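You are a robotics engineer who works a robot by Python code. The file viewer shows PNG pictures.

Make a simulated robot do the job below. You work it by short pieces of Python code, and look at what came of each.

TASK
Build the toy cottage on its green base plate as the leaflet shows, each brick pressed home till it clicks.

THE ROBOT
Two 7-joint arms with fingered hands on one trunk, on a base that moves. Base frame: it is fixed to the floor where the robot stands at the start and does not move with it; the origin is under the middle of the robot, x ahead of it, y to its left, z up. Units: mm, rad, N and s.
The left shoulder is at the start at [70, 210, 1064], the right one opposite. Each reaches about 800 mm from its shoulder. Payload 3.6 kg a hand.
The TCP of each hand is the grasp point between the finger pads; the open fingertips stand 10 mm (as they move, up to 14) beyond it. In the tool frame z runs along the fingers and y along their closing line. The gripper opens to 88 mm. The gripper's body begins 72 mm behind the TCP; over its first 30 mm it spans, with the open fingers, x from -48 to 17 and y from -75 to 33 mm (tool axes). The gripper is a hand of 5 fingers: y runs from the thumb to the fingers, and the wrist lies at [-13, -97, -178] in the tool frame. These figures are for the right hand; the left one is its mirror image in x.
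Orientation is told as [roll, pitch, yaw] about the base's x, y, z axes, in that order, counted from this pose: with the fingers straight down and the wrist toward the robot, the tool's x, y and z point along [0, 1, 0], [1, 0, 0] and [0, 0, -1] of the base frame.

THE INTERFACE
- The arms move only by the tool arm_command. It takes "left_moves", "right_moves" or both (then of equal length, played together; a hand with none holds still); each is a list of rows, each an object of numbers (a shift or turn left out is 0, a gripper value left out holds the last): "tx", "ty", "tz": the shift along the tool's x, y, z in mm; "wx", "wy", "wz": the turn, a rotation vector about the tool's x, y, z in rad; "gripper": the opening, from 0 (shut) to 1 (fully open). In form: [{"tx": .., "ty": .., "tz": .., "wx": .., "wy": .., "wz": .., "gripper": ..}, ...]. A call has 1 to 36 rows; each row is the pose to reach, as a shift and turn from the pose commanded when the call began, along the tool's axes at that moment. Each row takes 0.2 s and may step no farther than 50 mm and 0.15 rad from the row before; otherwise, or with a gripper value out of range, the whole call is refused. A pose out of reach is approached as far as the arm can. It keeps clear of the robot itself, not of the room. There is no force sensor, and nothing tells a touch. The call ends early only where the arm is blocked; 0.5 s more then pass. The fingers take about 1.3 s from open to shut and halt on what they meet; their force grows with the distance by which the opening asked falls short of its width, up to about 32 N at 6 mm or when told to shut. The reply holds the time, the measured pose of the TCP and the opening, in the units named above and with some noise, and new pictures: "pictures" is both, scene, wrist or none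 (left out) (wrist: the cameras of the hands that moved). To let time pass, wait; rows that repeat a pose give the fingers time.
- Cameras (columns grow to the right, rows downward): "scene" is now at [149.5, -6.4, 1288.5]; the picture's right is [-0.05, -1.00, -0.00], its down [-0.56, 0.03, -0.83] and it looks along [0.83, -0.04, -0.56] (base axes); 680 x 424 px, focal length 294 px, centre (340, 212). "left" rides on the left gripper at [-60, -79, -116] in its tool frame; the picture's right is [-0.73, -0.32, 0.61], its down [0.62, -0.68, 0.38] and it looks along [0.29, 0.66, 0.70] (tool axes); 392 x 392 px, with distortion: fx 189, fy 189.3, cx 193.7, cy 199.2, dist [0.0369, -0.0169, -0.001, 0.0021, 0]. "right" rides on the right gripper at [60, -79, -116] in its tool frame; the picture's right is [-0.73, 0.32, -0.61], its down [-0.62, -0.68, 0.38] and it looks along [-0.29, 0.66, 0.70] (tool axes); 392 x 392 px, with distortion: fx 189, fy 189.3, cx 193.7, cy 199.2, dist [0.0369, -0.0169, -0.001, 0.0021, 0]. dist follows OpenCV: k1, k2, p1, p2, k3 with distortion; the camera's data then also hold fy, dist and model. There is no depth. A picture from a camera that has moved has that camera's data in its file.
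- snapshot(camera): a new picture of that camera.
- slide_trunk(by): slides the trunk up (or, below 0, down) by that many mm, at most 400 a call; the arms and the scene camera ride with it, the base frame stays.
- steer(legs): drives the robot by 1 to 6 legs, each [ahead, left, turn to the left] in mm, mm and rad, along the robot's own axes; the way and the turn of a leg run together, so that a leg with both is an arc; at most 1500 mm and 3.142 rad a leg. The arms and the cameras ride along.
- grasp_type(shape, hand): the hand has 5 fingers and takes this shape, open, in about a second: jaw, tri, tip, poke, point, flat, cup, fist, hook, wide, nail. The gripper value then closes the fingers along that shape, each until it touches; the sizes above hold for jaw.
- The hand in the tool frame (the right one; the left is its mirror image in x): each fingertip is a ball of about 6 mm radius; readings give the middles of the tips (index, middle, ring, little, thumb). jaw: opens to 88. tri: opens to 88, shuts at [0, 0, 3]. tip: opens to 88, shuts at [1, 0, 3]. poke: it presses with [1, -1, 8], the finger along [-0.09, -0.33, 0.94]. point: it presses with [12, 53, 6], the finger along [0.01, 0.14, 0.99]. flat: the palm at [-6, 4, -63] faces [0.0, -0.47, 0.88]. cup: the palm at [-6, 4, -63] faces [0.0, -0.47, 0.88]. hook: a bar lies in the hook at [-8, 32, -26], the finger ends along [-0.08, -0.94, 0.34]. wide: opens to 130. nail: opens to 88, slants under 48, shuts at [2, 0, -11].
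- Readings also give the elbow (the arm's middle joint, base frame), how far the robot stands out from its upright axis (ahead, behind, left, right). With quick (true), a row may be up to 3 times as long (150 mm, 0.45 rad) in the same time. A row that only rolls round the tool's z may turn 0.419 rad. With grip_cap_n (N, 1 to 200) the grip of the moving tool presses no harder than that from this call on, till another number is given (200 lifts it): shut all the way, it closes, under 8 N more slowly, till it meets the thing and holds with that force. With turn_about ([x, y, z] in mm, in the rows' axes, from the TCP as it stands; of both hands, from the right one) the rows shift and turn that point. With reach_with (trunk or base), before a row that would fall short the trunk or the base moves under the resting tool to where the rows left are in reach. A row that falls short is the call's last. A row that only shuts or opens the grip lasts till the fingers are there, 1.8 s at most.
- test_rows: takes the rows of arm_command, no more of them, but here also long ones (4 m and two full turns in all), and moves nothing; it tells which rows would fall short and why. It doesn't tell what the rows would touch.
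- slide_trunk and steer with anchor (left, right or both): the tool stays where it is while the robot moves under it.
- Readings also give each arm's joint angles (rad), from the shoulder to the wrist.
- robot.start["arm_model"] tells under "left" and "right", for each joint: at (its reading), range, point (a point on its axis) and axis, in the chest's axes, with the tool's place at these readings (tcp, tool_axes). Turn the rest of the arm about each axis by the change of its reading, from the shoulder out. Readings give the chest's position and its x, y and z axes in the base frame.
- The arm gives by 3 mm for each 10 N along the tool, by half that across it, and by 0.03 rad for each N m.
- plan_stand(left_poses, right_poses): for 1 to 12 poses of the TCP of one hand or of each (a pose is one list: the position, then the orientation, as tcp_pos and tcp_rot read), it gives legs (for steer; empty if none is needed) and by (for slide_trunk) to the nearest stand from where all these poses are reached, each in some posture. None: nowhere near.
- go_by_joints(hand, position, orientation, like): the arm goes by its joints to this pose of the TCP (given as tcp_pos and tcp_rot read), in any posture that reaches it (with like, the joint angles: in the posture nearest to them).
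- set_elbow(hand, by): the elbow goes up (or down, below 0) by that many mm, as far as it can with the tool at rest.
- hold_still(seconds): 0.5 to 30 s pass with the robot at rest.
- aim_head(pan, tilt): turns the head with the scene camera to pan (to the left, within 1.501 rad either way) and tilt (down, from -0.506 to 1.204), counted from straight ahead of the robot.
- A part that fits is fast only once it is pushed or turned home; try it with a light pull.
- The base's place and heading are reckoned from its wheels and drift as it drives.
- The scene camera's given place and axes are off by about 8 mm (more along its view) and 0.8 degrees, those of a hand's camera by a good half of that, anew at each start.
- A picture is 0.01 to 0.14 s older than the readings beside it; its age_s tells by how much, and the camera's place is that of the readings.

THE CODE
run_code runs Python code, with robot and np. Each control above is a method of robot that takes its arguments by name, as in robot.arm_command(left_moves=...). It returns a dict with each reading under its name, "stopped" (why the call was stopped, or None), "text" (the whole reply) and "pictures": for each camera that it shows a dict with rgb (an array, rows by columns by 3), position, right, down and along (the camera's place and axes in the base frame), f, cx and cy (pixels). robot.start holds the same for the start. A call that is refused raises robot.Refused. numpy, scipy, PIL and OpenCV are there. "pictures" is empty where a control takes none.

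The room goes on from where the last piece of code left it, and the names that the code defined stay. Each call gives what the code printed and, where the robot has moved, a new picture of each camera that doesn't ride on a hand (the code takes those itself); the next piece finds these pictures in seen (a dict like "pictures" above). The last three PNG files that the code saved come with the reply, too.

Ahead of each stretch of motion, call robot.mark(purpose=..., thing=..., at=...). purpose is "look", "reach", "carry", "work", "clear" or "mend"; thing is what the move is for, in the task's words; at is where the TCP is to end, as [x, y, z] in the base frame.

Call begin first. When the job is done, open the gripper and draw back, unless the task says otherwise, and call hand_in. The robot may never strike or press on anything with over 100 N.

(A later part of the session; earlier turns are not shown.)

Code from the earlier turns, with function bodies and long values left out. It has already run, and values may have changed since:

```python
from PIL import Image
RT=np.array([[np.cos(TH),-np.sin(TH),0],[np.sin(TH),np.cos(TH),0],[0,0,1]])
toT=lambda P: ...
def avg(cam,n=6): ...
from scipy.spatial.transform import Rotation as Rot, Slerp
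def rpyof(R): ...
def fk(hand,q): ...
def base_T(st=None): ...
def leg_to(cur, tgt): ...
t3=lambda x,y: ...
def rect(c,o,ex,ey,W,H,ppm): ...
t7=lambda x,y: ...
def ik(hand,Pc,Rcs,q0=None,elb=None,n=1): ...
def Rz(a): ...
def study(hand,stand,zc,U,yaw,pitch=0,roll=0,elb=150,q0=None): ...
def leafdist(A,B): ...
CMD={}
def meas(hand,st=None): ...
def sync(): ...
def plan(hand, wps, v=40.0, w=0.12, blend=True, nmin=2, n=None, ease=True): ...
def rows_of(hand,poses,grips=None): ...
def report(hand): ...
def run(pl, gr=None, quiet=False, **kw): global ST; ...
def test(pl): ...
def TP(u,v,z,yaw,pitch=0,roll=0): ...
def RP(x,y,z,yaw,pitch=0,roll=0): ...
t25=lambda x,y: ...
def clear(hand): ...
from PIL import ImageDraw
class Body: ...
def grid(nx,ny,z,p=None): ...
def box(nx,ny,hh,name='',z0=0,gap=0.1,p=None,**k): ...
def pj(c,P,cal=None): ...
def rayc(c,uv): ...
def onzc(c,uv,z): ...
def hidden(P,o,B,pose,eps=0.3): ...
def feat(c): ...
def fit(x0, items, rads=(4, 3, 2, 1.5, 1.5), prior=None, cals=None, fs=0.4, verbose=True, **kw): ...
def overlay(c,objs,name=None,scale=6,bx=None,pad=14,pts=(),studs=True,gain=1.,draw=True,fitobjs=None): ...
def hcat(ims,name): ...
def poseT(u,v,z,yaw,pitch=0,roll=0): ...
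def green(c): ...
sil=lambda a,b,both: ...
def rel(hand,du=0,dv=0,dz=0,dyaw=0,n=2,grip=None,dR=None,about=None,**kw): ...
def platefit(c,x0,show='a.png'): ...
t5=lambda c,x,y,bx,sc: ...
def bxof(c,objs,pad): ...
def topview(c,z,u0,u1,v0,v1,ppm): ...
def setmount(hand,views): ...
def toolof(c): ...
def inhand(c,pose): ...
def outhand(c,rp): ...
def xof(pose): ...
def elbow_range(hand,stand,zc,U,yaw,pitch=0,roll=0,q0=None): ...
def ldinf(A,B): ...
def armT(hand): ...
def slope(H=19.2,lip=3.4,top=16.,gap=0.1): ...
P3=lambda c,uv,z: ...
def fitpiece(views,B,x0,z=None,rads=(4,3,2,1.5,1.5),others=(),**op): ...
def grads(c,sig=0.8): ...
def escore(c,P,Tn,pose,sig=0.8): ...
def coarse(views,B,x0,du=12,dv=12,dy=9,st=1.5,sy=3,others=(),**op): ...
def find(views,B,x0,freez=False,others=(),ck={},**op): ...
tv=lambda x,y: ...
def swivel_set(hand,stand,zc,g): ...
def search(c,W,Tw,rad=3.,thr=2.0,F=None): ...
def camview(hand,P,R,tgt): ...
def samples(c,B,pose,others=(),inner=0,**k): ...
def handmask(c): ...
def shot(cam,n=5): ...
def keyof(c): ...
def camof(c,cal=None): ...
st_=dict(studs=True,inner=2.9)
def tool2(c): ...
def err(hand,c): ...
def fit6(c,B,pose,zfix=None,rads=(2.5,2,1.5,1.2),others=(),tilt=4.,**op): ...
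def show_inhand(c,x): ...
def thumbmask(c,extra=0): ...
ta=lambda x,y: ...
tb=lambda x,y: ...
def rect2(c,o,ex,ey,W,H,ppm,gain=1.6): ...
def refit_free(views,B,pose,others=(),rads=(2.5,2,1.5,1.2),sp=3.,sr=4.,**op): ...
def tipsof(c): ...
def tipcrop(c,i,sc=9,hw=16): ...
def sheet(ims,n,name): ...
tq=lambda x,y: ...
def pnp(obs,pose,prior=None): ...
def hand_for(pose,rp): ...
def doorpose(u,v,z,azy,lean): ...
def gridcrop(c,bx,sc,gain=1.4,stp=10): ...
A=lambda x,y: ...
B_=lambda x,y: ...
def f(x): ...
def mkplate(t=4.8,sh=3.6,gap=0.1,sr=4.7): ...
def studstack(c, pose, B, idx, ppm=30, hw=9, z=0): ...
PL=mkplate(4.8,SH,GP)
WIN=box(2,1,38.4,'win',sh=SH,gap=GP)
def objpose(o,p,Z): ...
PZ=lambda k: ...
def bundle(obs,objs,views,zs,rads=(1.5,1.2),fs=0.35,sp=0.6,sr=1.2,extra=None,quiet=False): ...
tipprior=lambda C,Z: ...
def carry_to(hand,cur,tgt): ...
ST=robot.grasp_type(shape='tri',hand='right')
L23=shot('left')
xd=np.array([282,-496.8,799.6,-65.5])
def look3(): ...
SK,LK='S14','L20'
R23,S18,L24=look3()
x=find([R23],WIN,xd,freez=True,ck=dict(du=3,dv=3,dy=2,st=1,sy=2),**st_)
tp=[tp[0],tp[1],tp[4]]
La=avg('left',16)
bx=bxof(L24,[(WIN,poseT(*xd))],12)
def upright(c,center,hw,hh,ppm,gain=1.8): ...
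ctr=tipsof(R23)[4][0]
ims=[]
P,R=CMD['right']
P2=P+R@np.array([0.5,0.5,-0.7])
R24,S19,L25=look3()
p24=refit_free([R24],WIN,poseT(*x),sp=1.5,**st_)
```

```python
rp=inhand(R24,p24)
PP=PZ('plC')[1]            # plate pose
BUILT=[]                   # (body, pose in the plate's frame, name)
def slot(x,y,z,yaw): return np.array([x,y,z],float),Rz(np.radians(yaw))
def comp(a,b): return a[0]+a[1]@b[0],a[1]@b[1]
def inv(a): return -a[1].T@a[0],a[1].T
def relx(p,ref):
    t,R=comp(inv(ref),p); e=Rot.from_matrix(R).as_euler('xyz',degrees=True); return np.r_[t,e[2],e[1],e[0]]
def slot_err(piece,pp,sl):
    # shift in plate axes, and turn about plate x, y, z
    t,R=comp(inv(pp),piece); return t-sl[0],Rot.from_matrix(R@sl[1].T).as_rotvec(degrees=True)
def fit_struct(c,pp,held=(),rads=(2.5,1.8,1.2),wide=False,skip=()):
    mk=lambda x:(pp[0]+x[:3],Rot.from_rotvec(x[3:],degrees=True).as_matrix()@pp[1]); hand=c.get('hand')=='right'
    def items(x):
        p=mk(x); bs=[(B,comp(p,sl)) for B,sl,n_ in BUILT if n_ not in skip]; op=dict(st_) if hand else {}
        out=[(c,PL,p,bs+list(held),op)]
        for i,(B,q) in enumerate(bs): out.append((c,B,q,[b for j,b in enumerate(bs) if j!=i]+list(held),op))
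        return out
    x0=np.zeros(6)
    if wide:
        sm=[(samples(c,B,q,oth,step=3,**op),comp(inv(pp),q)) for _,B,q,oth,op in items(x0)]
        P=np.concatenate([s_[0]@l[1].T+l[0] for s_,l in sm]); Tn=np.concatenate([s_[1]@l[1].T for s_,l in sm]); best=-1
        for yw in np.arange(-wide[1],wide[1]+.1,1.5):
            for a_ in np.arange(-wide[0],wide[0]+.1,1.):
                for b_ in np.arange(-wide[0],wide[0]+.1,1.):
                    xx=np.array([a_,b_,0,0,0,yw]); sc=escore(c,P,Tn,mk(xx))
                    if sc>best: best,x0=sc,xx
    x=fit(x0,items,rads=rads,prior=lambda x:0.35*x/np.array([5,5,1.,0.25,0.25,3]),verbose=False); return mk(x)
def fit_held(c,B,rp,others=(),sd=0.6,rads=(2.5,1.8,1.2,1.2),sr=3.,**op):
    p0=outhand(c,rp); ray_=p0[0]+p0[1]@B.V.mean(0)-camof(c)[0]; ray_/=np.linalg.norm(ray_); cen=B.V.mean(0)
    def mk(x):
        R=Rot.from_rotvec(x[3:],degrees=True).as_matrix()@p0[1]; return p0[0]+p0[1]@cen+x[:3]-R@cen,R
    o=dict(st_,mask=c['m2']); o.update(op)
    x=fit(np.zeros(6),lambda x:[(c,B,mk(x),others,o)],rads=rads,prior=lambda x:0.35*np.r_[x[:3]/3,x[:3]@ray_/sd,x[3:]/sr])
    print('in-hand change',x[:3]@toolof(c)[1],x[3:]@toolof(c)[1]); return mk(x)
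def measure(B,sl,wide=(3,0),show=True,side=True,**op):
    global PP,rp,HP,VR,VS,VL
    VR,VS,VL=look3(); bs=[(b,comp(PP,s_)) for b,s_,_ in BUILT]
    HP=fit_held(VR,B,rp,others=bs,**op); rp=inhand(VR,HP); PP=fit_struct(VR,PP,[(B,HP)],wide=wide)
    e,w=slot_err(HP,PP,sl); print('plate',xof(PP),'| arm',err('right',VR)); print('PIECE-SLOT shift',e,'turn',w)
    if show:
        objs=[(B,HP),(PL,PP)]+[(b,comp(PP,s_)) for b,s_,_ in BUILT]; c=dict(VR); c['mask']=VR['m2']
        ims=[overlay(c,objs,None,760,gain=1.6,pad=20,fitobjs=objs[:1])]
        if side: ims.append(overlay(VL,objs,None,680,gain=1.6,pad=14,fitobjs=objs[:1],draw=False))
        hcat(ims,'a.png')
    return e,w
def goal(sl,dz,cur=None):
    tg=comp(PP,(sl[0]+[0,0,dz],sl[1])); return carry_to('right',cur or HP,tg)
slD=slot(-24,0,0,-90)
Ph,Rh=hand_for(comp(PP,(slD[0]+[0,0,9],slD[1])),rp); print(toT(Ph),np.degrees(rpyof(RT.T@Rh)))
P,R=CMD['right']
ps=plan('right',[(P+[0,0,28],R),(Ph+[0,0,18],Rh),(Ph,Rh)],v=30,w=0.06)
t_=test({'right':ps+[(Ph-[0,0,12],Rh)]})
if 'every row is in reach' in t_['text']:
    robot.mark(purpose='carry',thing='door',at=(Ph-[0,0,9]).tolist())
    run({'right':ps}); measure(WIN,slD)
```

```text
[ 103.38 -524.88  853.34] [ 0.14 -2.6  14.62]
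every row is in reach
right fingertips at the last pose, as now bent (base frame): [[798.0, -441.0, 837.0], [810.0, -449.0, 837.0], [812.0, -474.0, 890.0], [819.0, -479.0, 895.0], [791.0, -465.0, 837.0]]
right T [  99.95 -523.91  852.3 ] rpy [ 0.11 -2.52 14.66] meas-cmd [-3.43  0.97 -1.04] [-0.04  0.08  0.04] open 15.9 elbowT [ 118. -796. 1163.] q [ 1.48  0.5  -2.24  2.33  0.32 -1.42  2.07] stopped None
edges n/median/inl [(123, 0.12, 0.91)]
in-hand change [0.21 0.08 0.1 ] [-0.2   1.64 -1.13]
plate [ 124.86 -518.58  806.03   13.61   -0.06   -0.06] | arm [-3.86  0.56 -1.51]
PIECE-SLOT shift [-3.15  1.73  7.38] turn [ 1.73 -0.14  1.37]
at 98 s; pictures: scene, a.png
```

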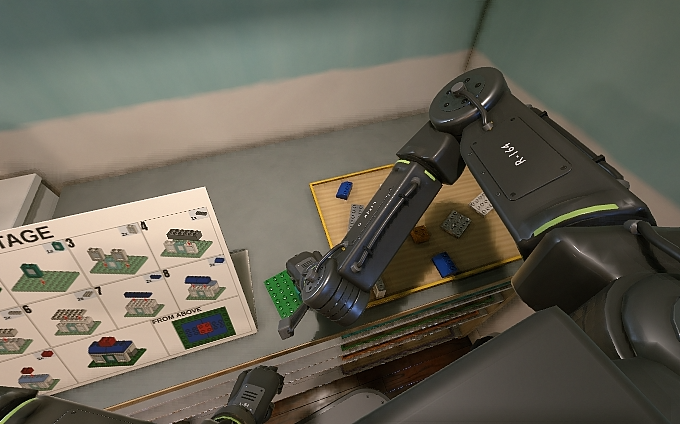

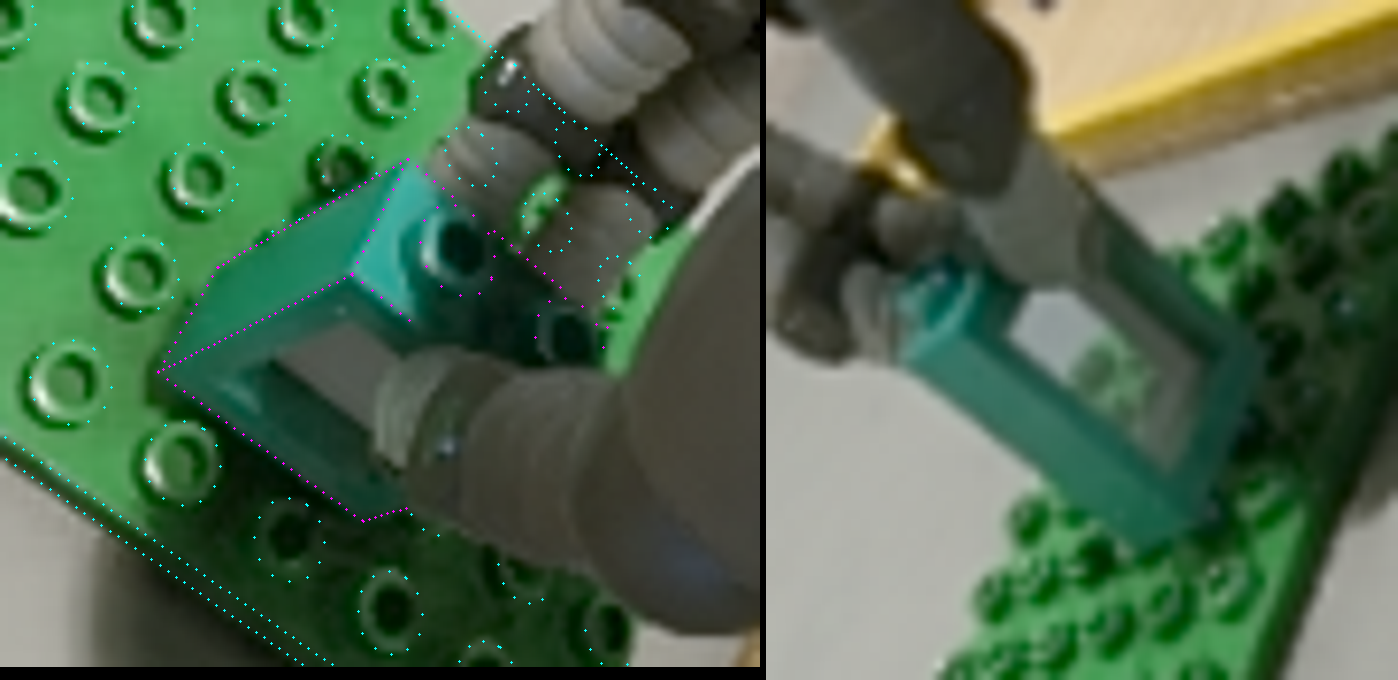

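```python
import inspect
measure(WIN,slD)
```

```text
edges n/median/inl [(123, 0.12, 0.9)]
in-hand change [-0.01  0.02  0.04] [ 0.02  0.02 -0.02]
plate [ 124.86 -518.58  806.04   13.6    -0.09   -0.07] | arm [-3.86  0.56 -1.51]
PIECE-SLOT shift [-3.13  1.72  7.34] turn [ 1.75 -0.1   1.39]
at 98 s; pictures: a.png
```

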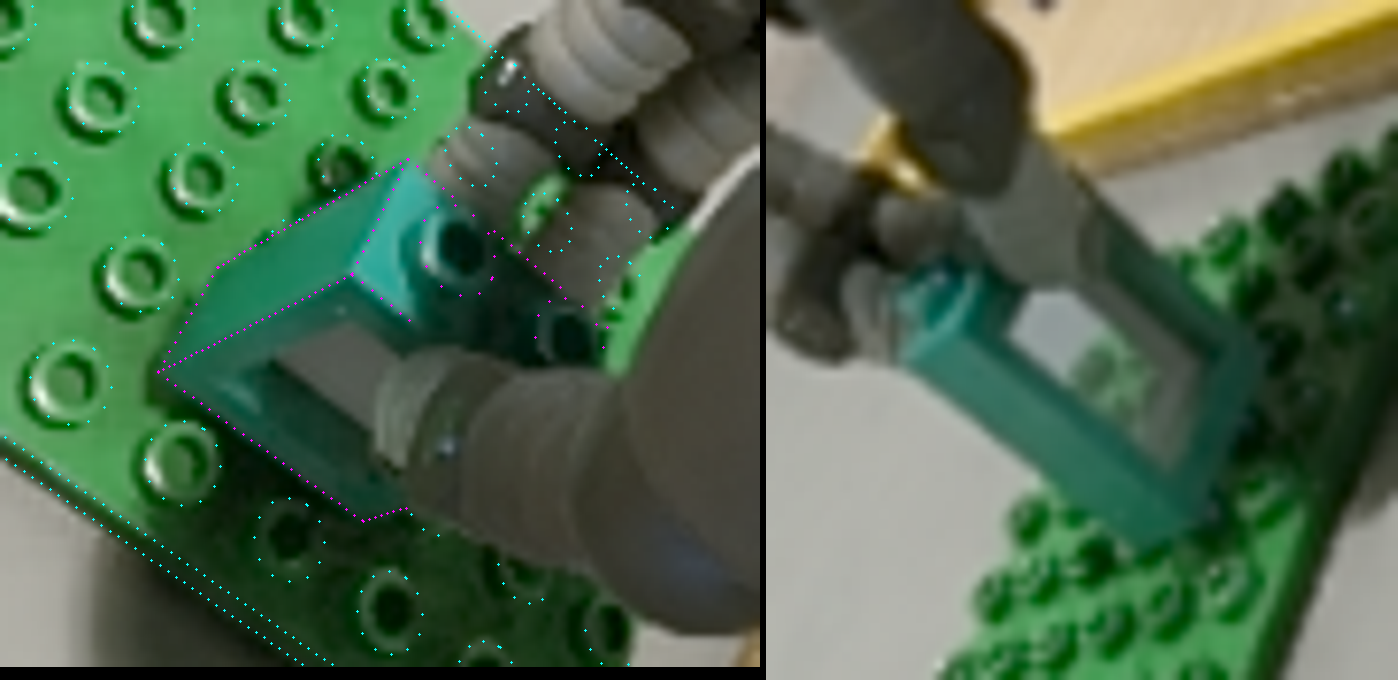

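```python
import os
print(os.getcwd(), sorted(os.listdir('.'))[:80])
Image.fromarray(VS['rgb']).resize((1360,848),Image.BICUBIC).save('s.png')
hcat([Image.fromarray(VR['rgb']).resize((784,784),Image.BICUBIC),Image.fromarray(VL['rgb']).resize((784,784),Image.BICUBIC)],'b.png')
report('right'); report('left'); print(rp[0], Rot.from_matrix(rp[1]).as_rotvec(degrees=True))
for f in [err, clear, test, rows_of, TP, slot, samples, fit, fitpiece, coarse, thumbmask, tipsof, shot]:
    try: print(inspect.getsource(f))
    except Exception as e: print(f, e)
```

```text
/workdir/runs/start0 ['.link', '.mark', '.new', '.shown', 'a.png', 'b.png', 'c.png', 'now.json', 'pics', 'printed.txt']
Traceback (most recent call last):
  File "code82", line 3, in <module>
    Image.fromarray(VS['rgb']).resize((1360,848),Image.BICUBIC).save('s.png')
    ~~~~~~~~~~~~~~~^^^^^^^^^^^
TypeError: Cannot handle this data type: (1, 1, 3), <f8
at 98 s; pictures: none, as the robot has not moved
```

```python
def IM(c,s=2): 
    im=Image.fromarray(np.clip(c['rgb'],0,255).astype(np.uint8)); return im.resize((im.width*s,im.height*s),Image.BICUBIC)
IM(VS).save('s.png'); hcat([IM(VR),IM(VL)],'b.png')
report('right'); report('left'); print(rp[0], Rot.from_matrix(rp[1]).as_rotvec(degrees=True))
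```

```text
right T [  99.95 -523.91  852.3 ] rpy [ 0.11 -2.52 14.66] meas-cmd [-3.43  0.97 -1.04] [-0.04  0.08  0.04] open 15.9 elbowT [ 118. -796. 1163.] q [ 1.48  0.5  -2.24  2.33  0.32 -1.42  2.07] stopped None
left T [ -56.06 -424.71  798.9 ] rpy [  0.29  -0.23 -31.87] meas-cmd [0.94 0.29 1.9 ] [ 0.12 -0.35  0.13] open 13.8 elbowT [  -9. -119. 1080.] q [ 1.18  0.53 -2.41  2.44 -0.16 -1.34  1.72] stopped None
[ 1.52 -2.36 37.96] [  -0.42 -178.48   -3.81]
at 98 s; pictures: s.png, b.png
```

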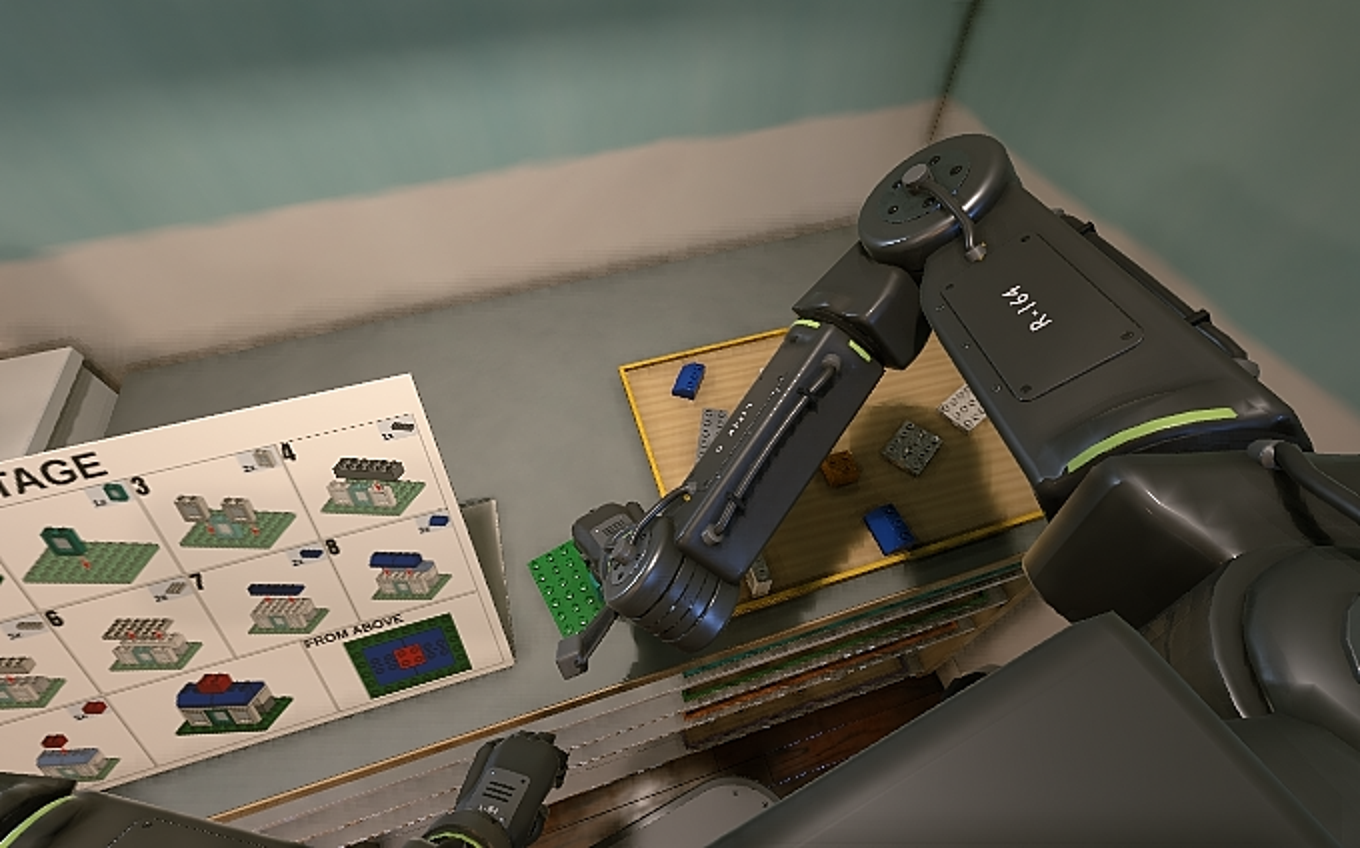

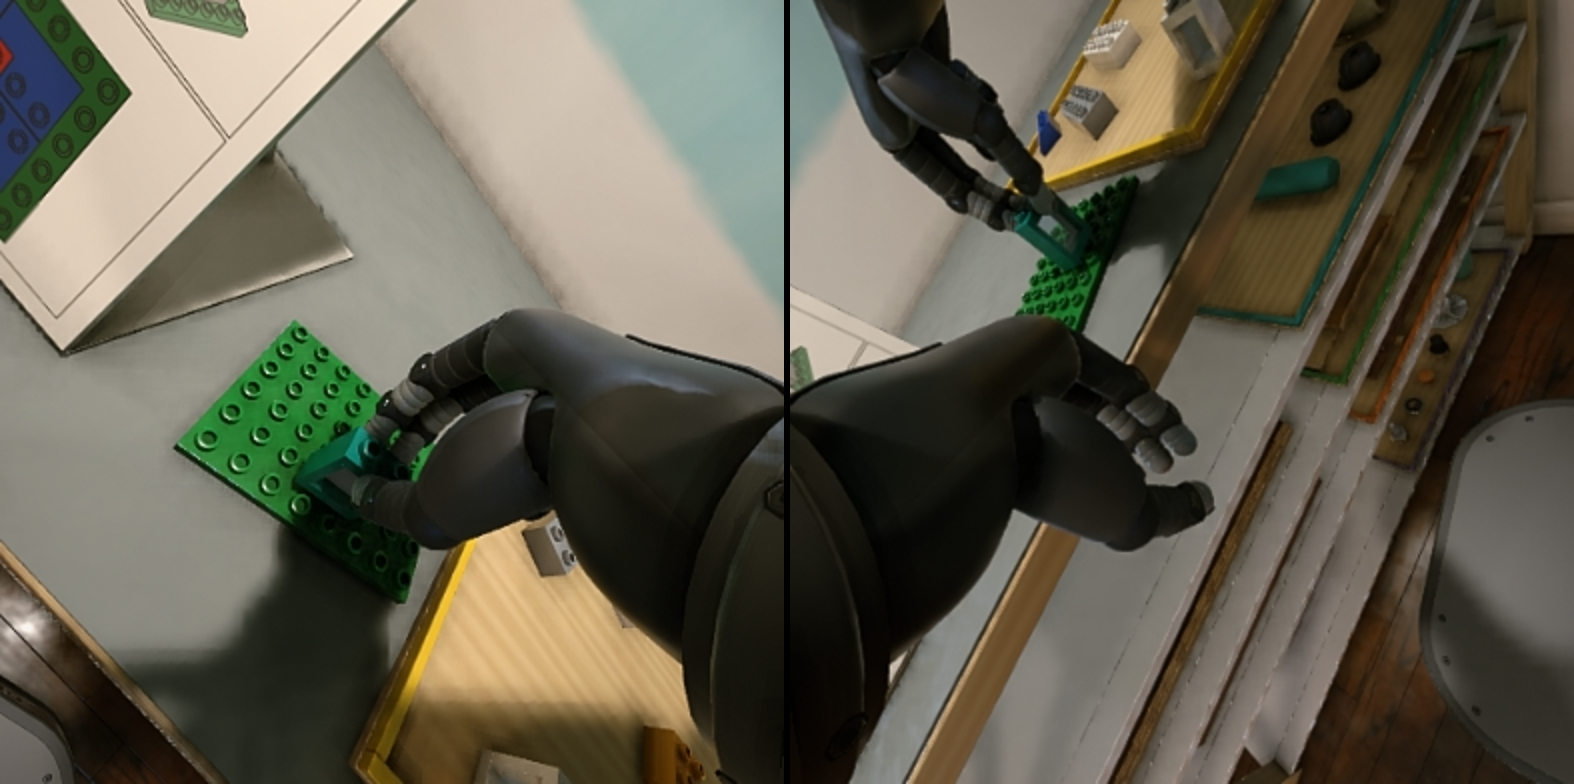

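```python
g=goal(slD,4.6)
robot.mark(purpose='carry',thing='door',at=[float(a) for a in g[0]])
run({'right':plan('right',[g],n=2)})
measure(WIN,slD)
```

```text
right T [ 103.92 -524.54  849.4 ] rpy [-1.66 -2.46 13.34] meas-cmd [-2.65  0.2  -1.27] [-0.05  0.03  0.03] open 15.0 elbowT [ 121. -774. 1180.] q [ 1.56  0.42 -2.31  2.31  0.38 -1.41  2.15] stopped None
edges n/median/inl [(119, 0.16, 0.87)]
in-hand change [-0.02  0.03 -0.11] [-2.03 -0.4   0.53]
plate [ 124.9  -518.17  807.67   13.6    -0.01   -0.15] | arm [-2.88  0.24 -1.06]
PIECE-SLOT shift [ 1.67 -0.78  4.22] turn [-0.38 -2.02 -0.54]
at 99 s; pictures: scene, a.png
```

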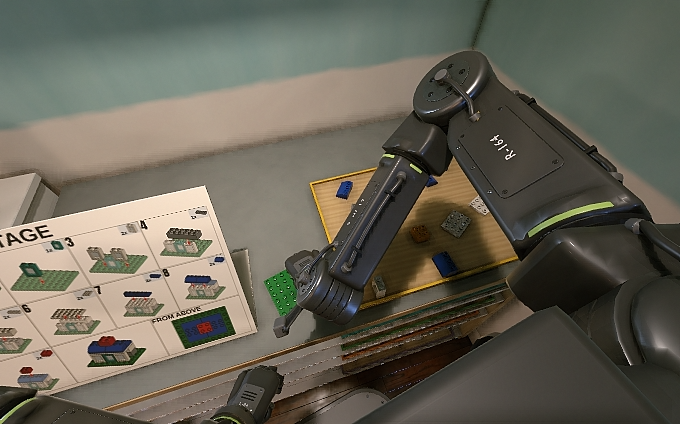

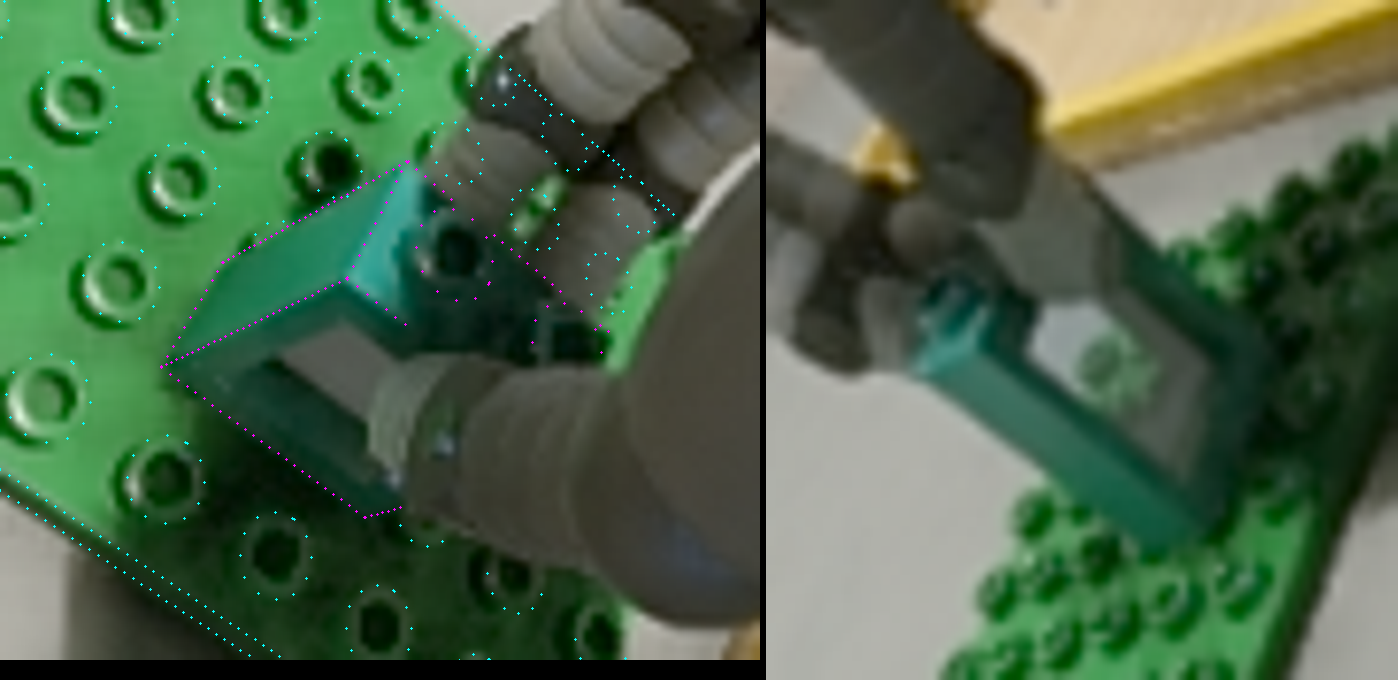

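```python
g1=goal(slD,4.2); g=goal(slD,2.0)
robot.mark(purpose='carry',thing='door',at=[float(a) for a in g[0]])
run({'right':[g1,g]})
measure(WIN,slD)
```

```text
right T [ 104.19 -523.55  846.1 ] rpy [-1.38 -0.69 13.97] meas-cmd [-1.98  0.73 -2.21] [-0.08 -0.23  0.14] open 14.7 elbowT [ 122. -777. 1184.] q [ 1.57  0.43 -2.3   2.3   0.41 -1.37  2.13] stopped None
edges n/median/inl [(118, 0.14, 0.92)]
in-hand change [-0.34  0.36 -0.59] [-1.65 -0.45  0.61]
plate [ 123.98 -518.13  808.04   13.57    0.01   -0.23] | arm [-2.8   0.61 -0.49]
PIECE-SLOT shift [ 1.59 -0.48  4.21] turn [-0.46 -1.97 -0.53]
at 100 s; pictures: scene, a.png
```

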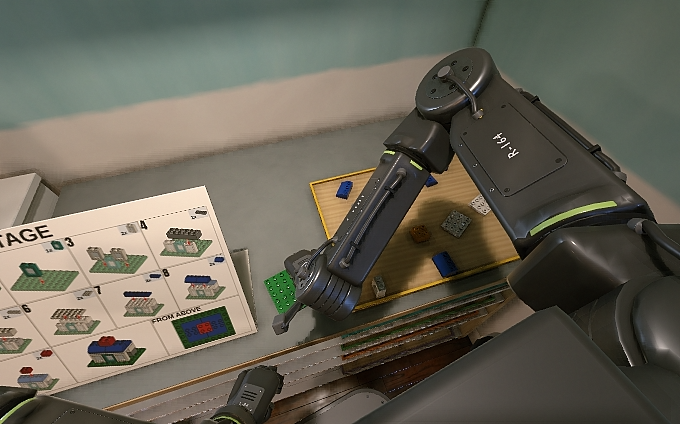

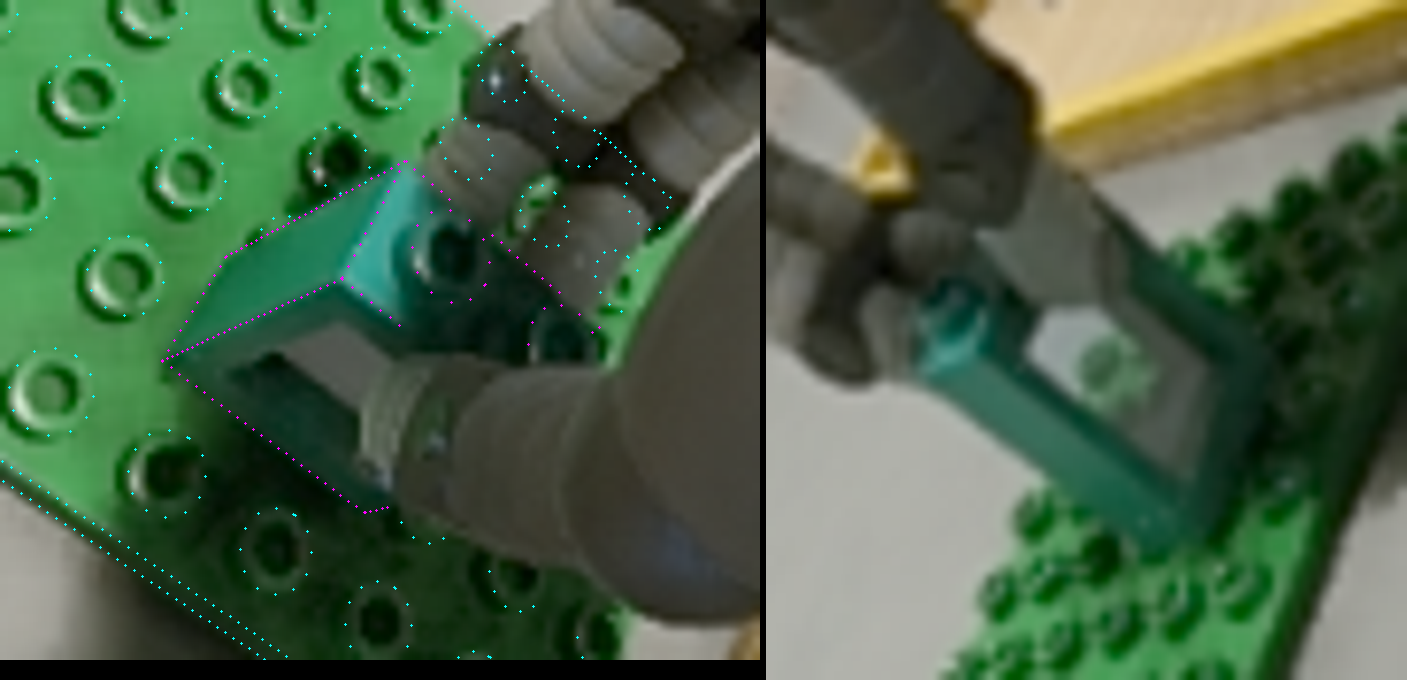

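```python
P,R=CMD['right']; g=goal(slD,5.6)
robot.mark(purpose='carry',thing='door',at=[float(a) for a in g[0]])
run({'right':[(P+[0,0,1.5],R),g]})
measure(WIN,slD)
```

```text
right T [ 104.4  -523.47  846.2 ] rpy [-0.63  1.26 14.43] meas-cmd [-1.39  0.65 -3.34] [ 0.19 -0.18  0.06] open 14.7 elbowT [ 123. -779. 1185.] q [ 1.58  0.45 -2.29  2.29  0.44 -1.32  2.1 ] stopped None
edges n/median/inl [(119, 0.17, 0.92)]
in-hand change [ 0.19  0.16 -0.08] [-1.15 -0.11  0.07]
plate [ 125.46 -516.6   806.6    13.54    0.11    0.08] | arm [-1.38  1.31 -2.31]
PIECE-SLOT shift [1.19 0.1  4.43] turn [-0.2  -1.2  -0.13]
at 101 s; pictures: scene, a.png
```

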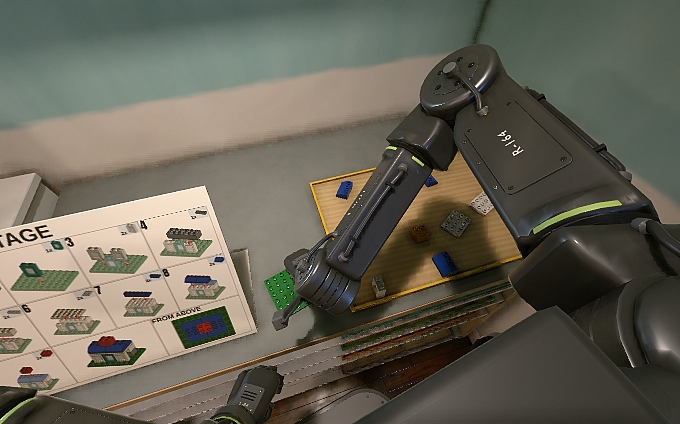

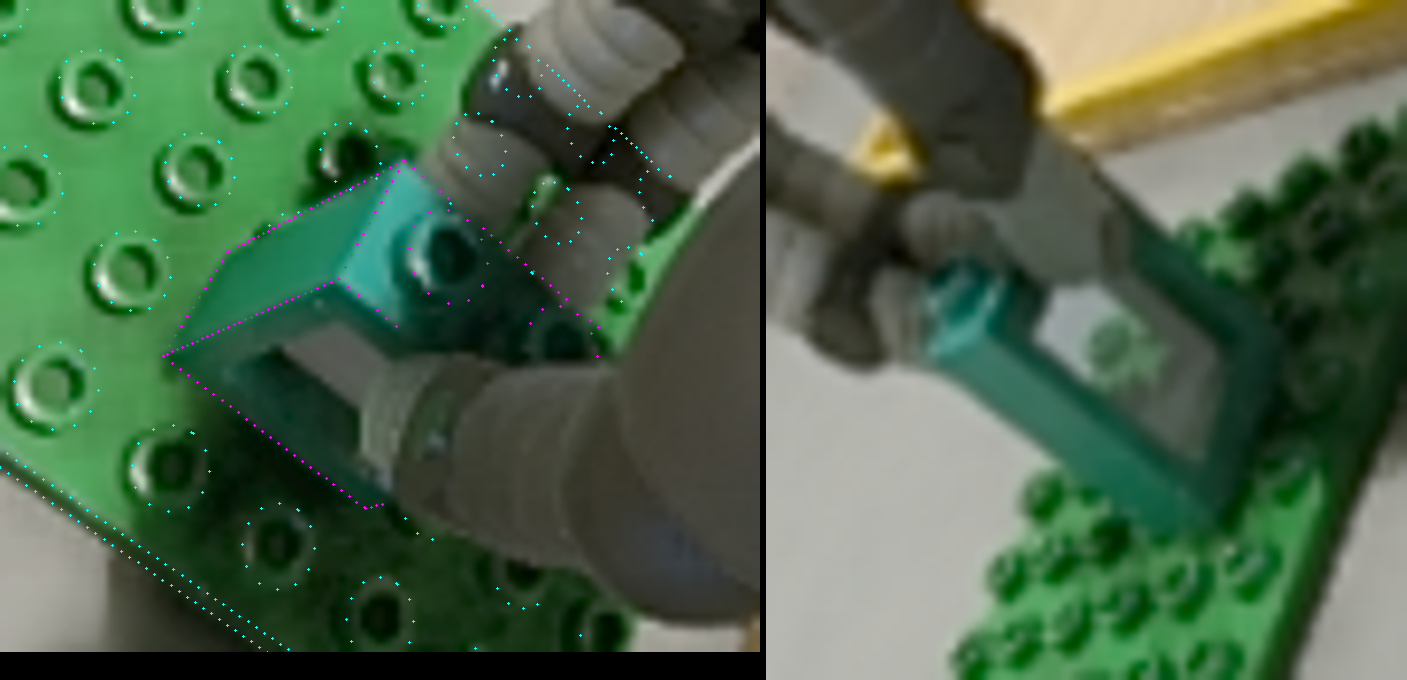

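```python
P,R=CMD['right']; ex=PP[1][:,0]
g=(P-1.5*ex+[0,0,0.8],R)
robot.mark(purpose='carry',thing='door',at=[float(a) for a in g[0]])
run({'right':[g]})
measure(WIN,slD)
```

```text
right T [ 102.8  -525.13  847.6 ] rpy [-0.63  1.26 14.43] meas-cmd [-1.52 -0.65 -2.74] [ 0.19 -0.18  0.06] open 14.2 elbowT [ 121. -778. 1186.] q [ 1.58  0.45 -2.29  2.29  0.44 -1.32  2.1 ] stopped None
edges n/median/inl [(122, 0.17, 0.89)]
in-hand change [ 0.17 -0.23  0.07] [ 0.51 -0.31 -0.14]
plate [ 124.2  -517.02  806.82   13.57    0.12   -0.04] | arm [-1.76  0.55 -2.48]
PIECE-SLOT shift [-0.08  0.26  4.  ] turn [-0.33 -0.64  0.04]
at 101 s; pictures: scene, a.png
```

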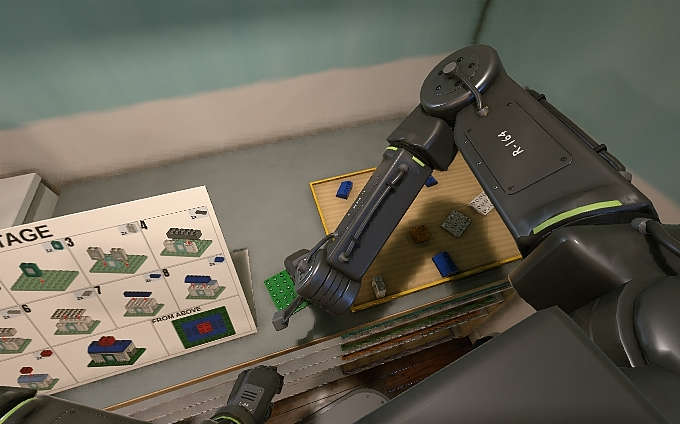

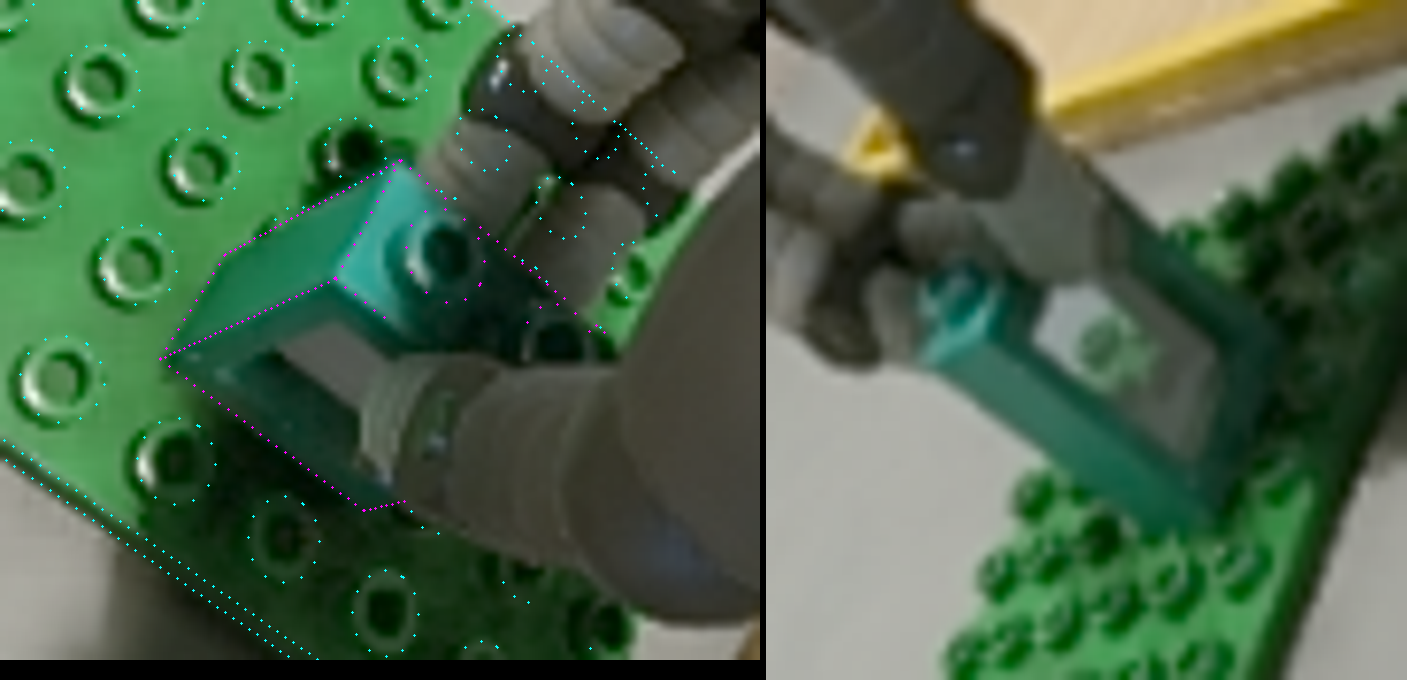

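```python
P,R=CMD['right']
g=(P+[0,0,-6],R)
robot.mark(purpose='work',thing='door',at=[float(a) for a in g[0]])
run({'right':plan('right',[g],n=3)})
measure(WIN,slD)
```

```text
right T [ 103.69 -523.63  844.5 ] rpy [-0.57  1.26 14.43] meas-cmd [-0.63  0.85  0.16] [ 0.24 -0.17  0.06] open 14.3 elbowT [ 123. -779. 1185.] q [ 1.57  0.44 -2.29  2.28  0.43 -1.32  2.1 ] stopped None
edges n/median/inl [(118, 0.14, 0.89)]
in-hand change [-0.32  0.23 -0.34] [ 0.31 -0.5   0.21]
plate [ 123.88 -518.29  805.74   13.64    0.03    0.11] | arm [-1.51  0.77 -0.43]
PIECE-SLOT shift [0.09 0.05 0.66] turn [-0.98 -0.33 -0.16]
at 102 s; pictures: scene, a.png
```

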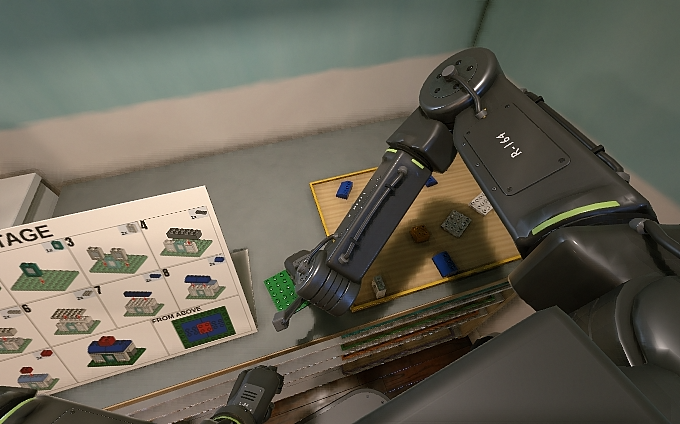

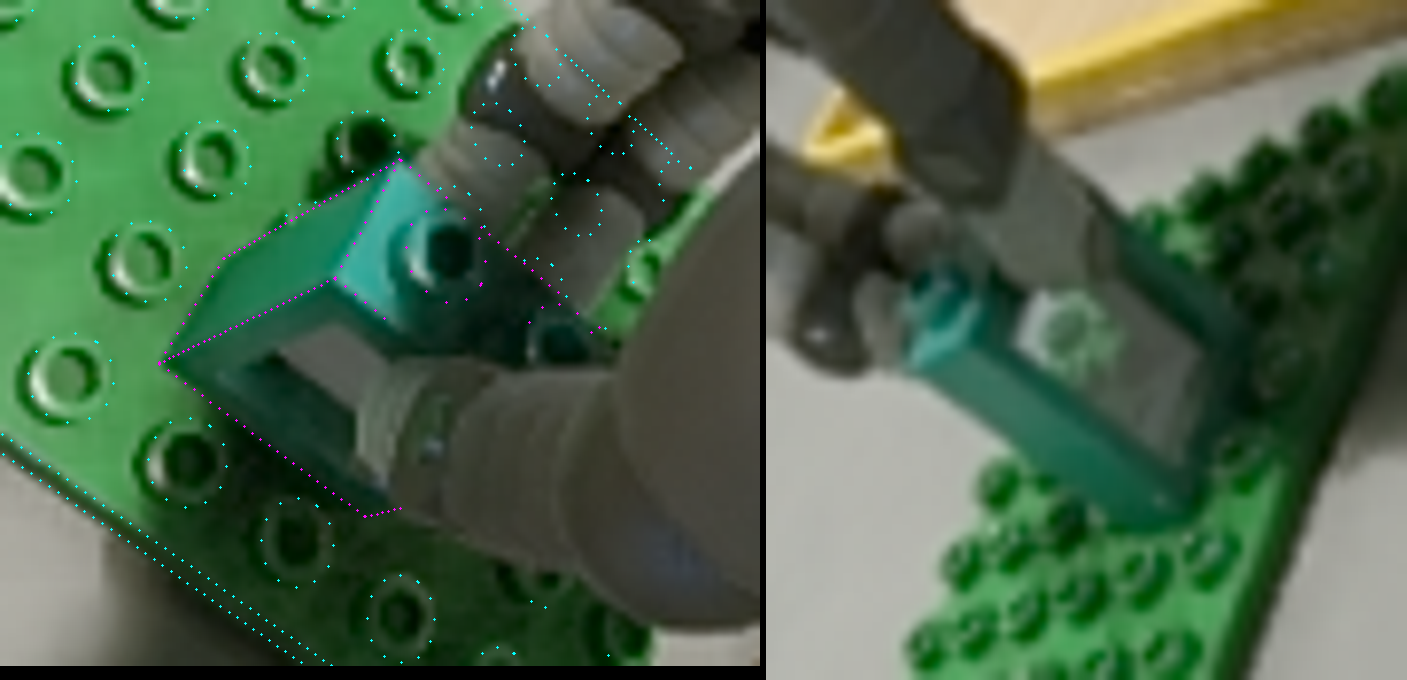

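```python
P,R=CMD['right']
g=(P+[0,0,-3],R)
robot.mark(purpose='work',thing='door',at=[float(a) for a in g[0]])
run({'right':plan('right',[g],n=2)})
measure(WIN,slD)
```

```text
right T [ 103.71 -524.33  843.2 ] rpy [-0.57  1.26 14.43] meas-cmd [-0.62  0.14  1.86] [ 0.24 -0.17  0.06] open 14.6 elbowT [ 120. -783. 1183.] q [ 1.56  0.45 -2.29  2.28  0.43 -1.32  2.1 ] stopped None
edges n/median/inl [(118, 0.17, 0.87)]
in-hand change [ 0.16  0.15 -0.27] [ 0.31  0.74 -0.24]
plate [ 124.22 -518.09  806.23   13.67    0.07    0.02] | arm [-1.27  0.3   1.51]
PIECE-SLOT shift [ 0.13 -0.02 -0.39] turn [-0.2   0.    0.09]
at 103 s; pictures: scene, a.png
```

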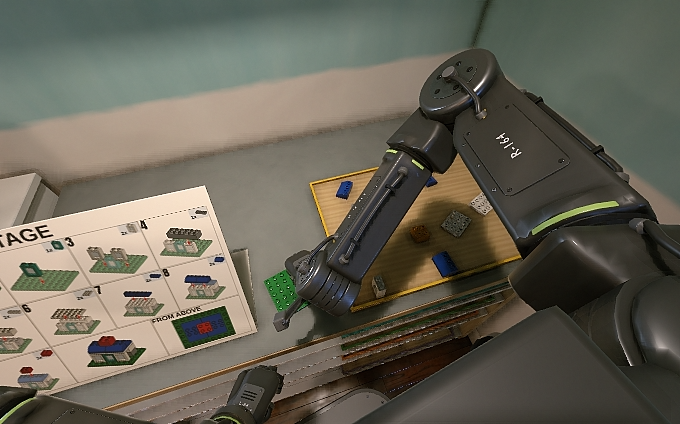

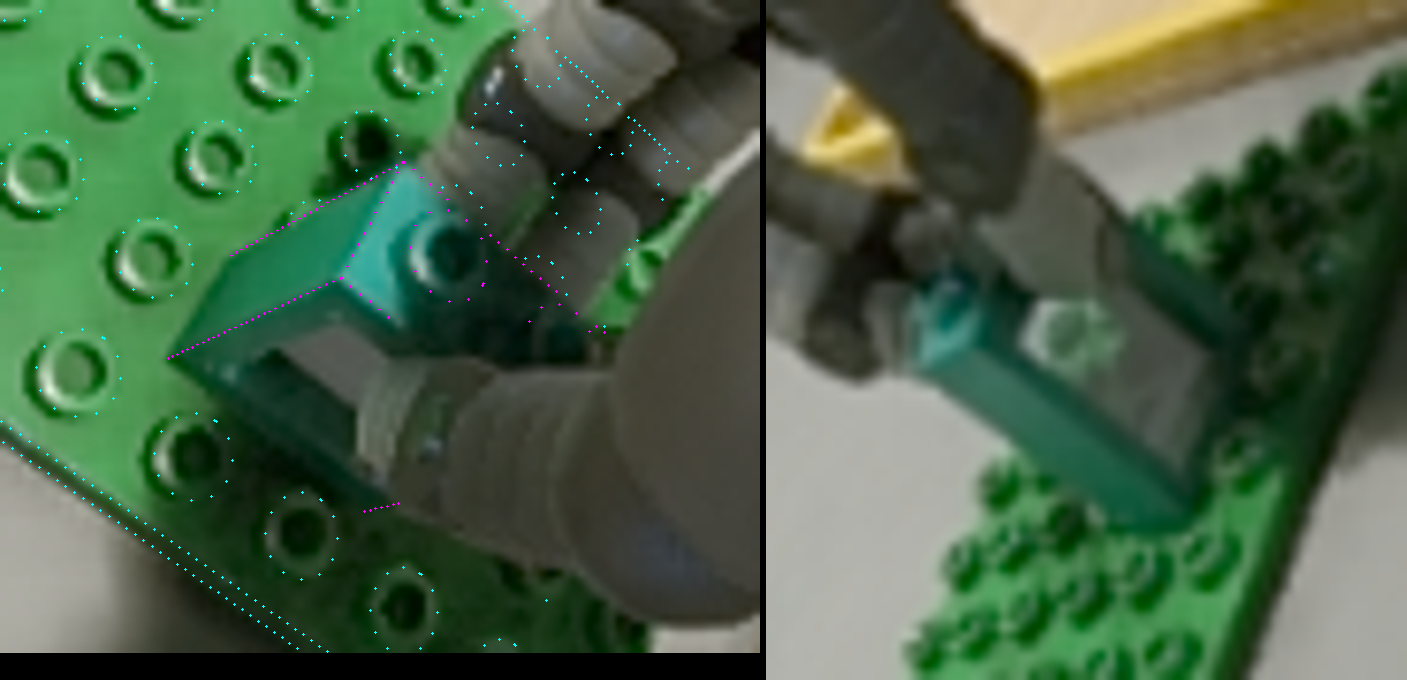

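```python
P,R=CMD['right']; Pseat=P.copy()
g=(P+[0,0,6.5],R)
robot.mark(purpose='work',thing='door',at=[float(a) for a in g[0]])
run({'right':plan('right',[g],n=2)})
import copy
def fit_struct(c,pp,held=(),rads=(2.5,1.8,1.2),wide=False,skip=(),tilt=0.25):
    mk=lambda x:(pp[0]+x[:3],Rot.from_rotvec(x[3:],degrees=True).as_matrix()@pp[1]); hand=c.get('hand')=='right'
    def items(x):
        p=mk(x); bs=[(B,comp(p,sl)) for B,sl,n_ in BUILT if n_ not in skip]; op=dict(st_) if hand else {}
        out=[(c,PL,p,bs+list(held),op)]
        for i,(B,q) in enumerate(bs): out.append((c,B,q,[b for j,b in enumerate(bs) if j!=i]+list(held),op))
        return out
    x0=np.zeros(6)
    if wide:
        sm=[(samples(c,B,q,oth,step=3,**op),comp(inv(pp),q)) for _,B,q,oth,op in items(x0)]
        P=np.concatenate([s_[0]@l[1].T+l[0] for s_,l in sm]); Tn=np.concatenate([s_[1]@l[1].T for s_,l in sm]); best=-1
        for yw in np.arange(-wide[1],wide[1]+.1,1.5):
            for a_ in np.arange(-wide[0],wide[0]+.1,1.):
                for b_ in np.arange(-wide[0],wide[0]+.1,1.):
                    xx=np.array([a_,b_,0,0,0,yw]); sc=escore(c,P,Tn,mk(xx))
                    if sc>best: best,x0=sc,xx
    x=fit(x0,items,rads=rads,prior=lambda x:0.35*x/np.array([5,5,max(1.,tilt),tilt,tilt,3]),verbose=False); return mk(x)
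measure(WIN,slD)
p2=fit_struct(VR,PP,[(WIN,HP)],tilt=3); print(xof(p2),slot_err(HP,p2,slD))
```

```text
right T [ 104.07 -524.82  845.7 ] rpy [-0.63  1.38 14.43] meas-cmd [-0.26 -0.35 -2.14] [ 0.16 -0.07  0.06] open 14.5 elbowT [ 121. -782. 1182.] q [ 1.57  0.45 -2.29  2.29  0.44 -1.32  2.09] stopped None
edges n/median/inl [(118, 0.15, 0.87)]
in-hand change [ 0.28 -0.51  0.91] [ 0.84  0.01 -0.12]
plate [ 125.81 -518.45  807.29   13.79    1.09   -0.06] | arm [-0.01 -0.12 -2.2 ]
PIECE-SLOT shift [-0.18  0.19  0.3 ] turn [-0.07 -0.13  0.  ]
[ 125.74 -518.44  807.33   13.8     1.3     0.04] (array([-0.11,  0.17,  0.18]), array([-0.18, -0.33, -0.  ]))
at 103 s; pictures: scene, a.png
```

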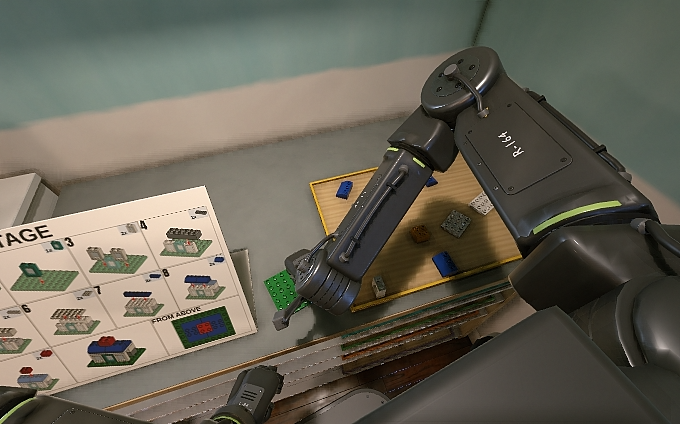

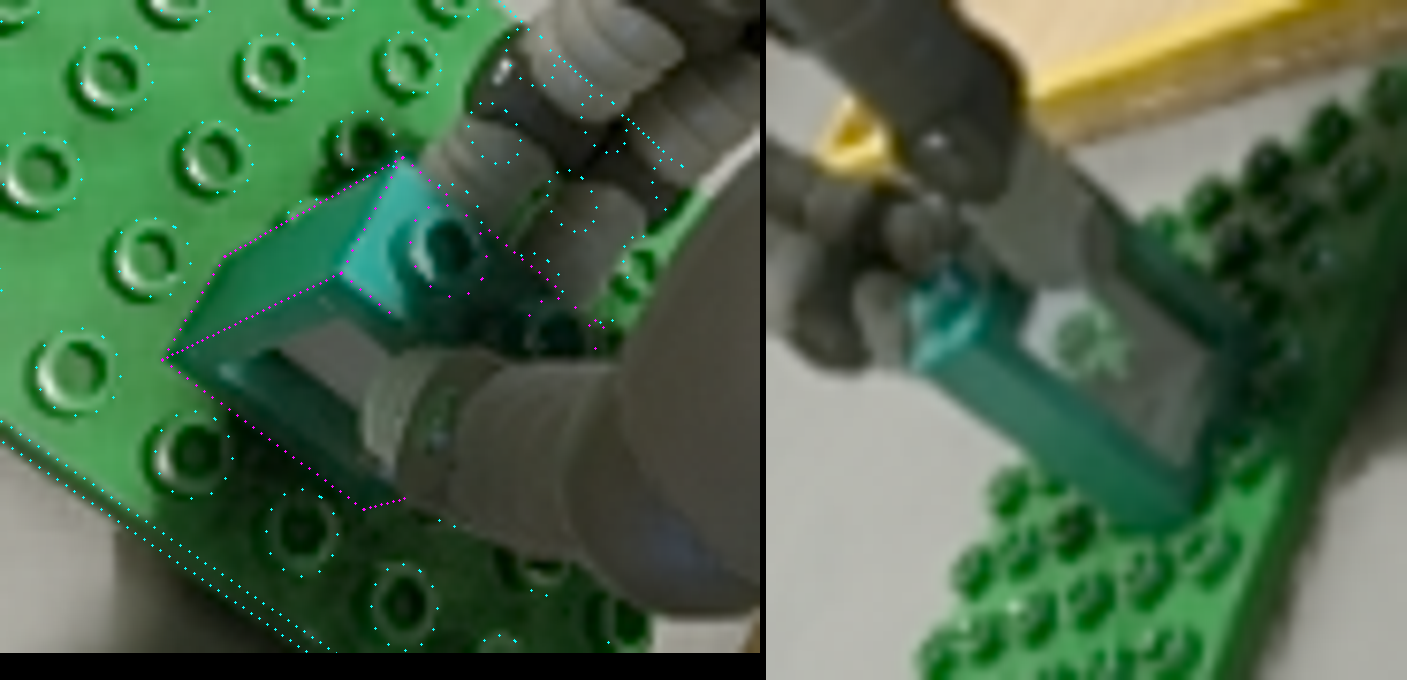

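```python
g=(Pseat+[0,0,-2.0],CMD['right'][1])
robot.mark(purpose='work',thing='door',at=[float(a) for a in g[0]])
run({'right':plan('right',[g],n=3)})
PP=poseT(124.2,-518.1,806.2,13.67)
measure(WIN,slD)
```

```text
right T [ 103.75 -523.13  837.3 ] rpy [-0.57  1.38 14.43] meas-cmd [-0.57  1.34 -2.04] [ 0.21 -0.06  0.06] open 13.9 elbowT [ 121. -775. 1179.] q [ 1.56  0.43 -2.31  2.27  0.42 -1.31  2.12] stopped None
edges n/median/inl [(99, 0.34, 0.71)]
in-hand change [-0.15  0.55 -0.34] [-2.12 -1.23  0.17]
plate [ 127.37 -518.41  806.19   13.22   -0.     -0.06] | arm [-0.33  0.93 -2.34]
PIECE-SLOT shift [-0.66  0.29 -6.67] turn [-1.18 -1.12  0.4 ]
at 105 s; pictures: scene, a.png
```

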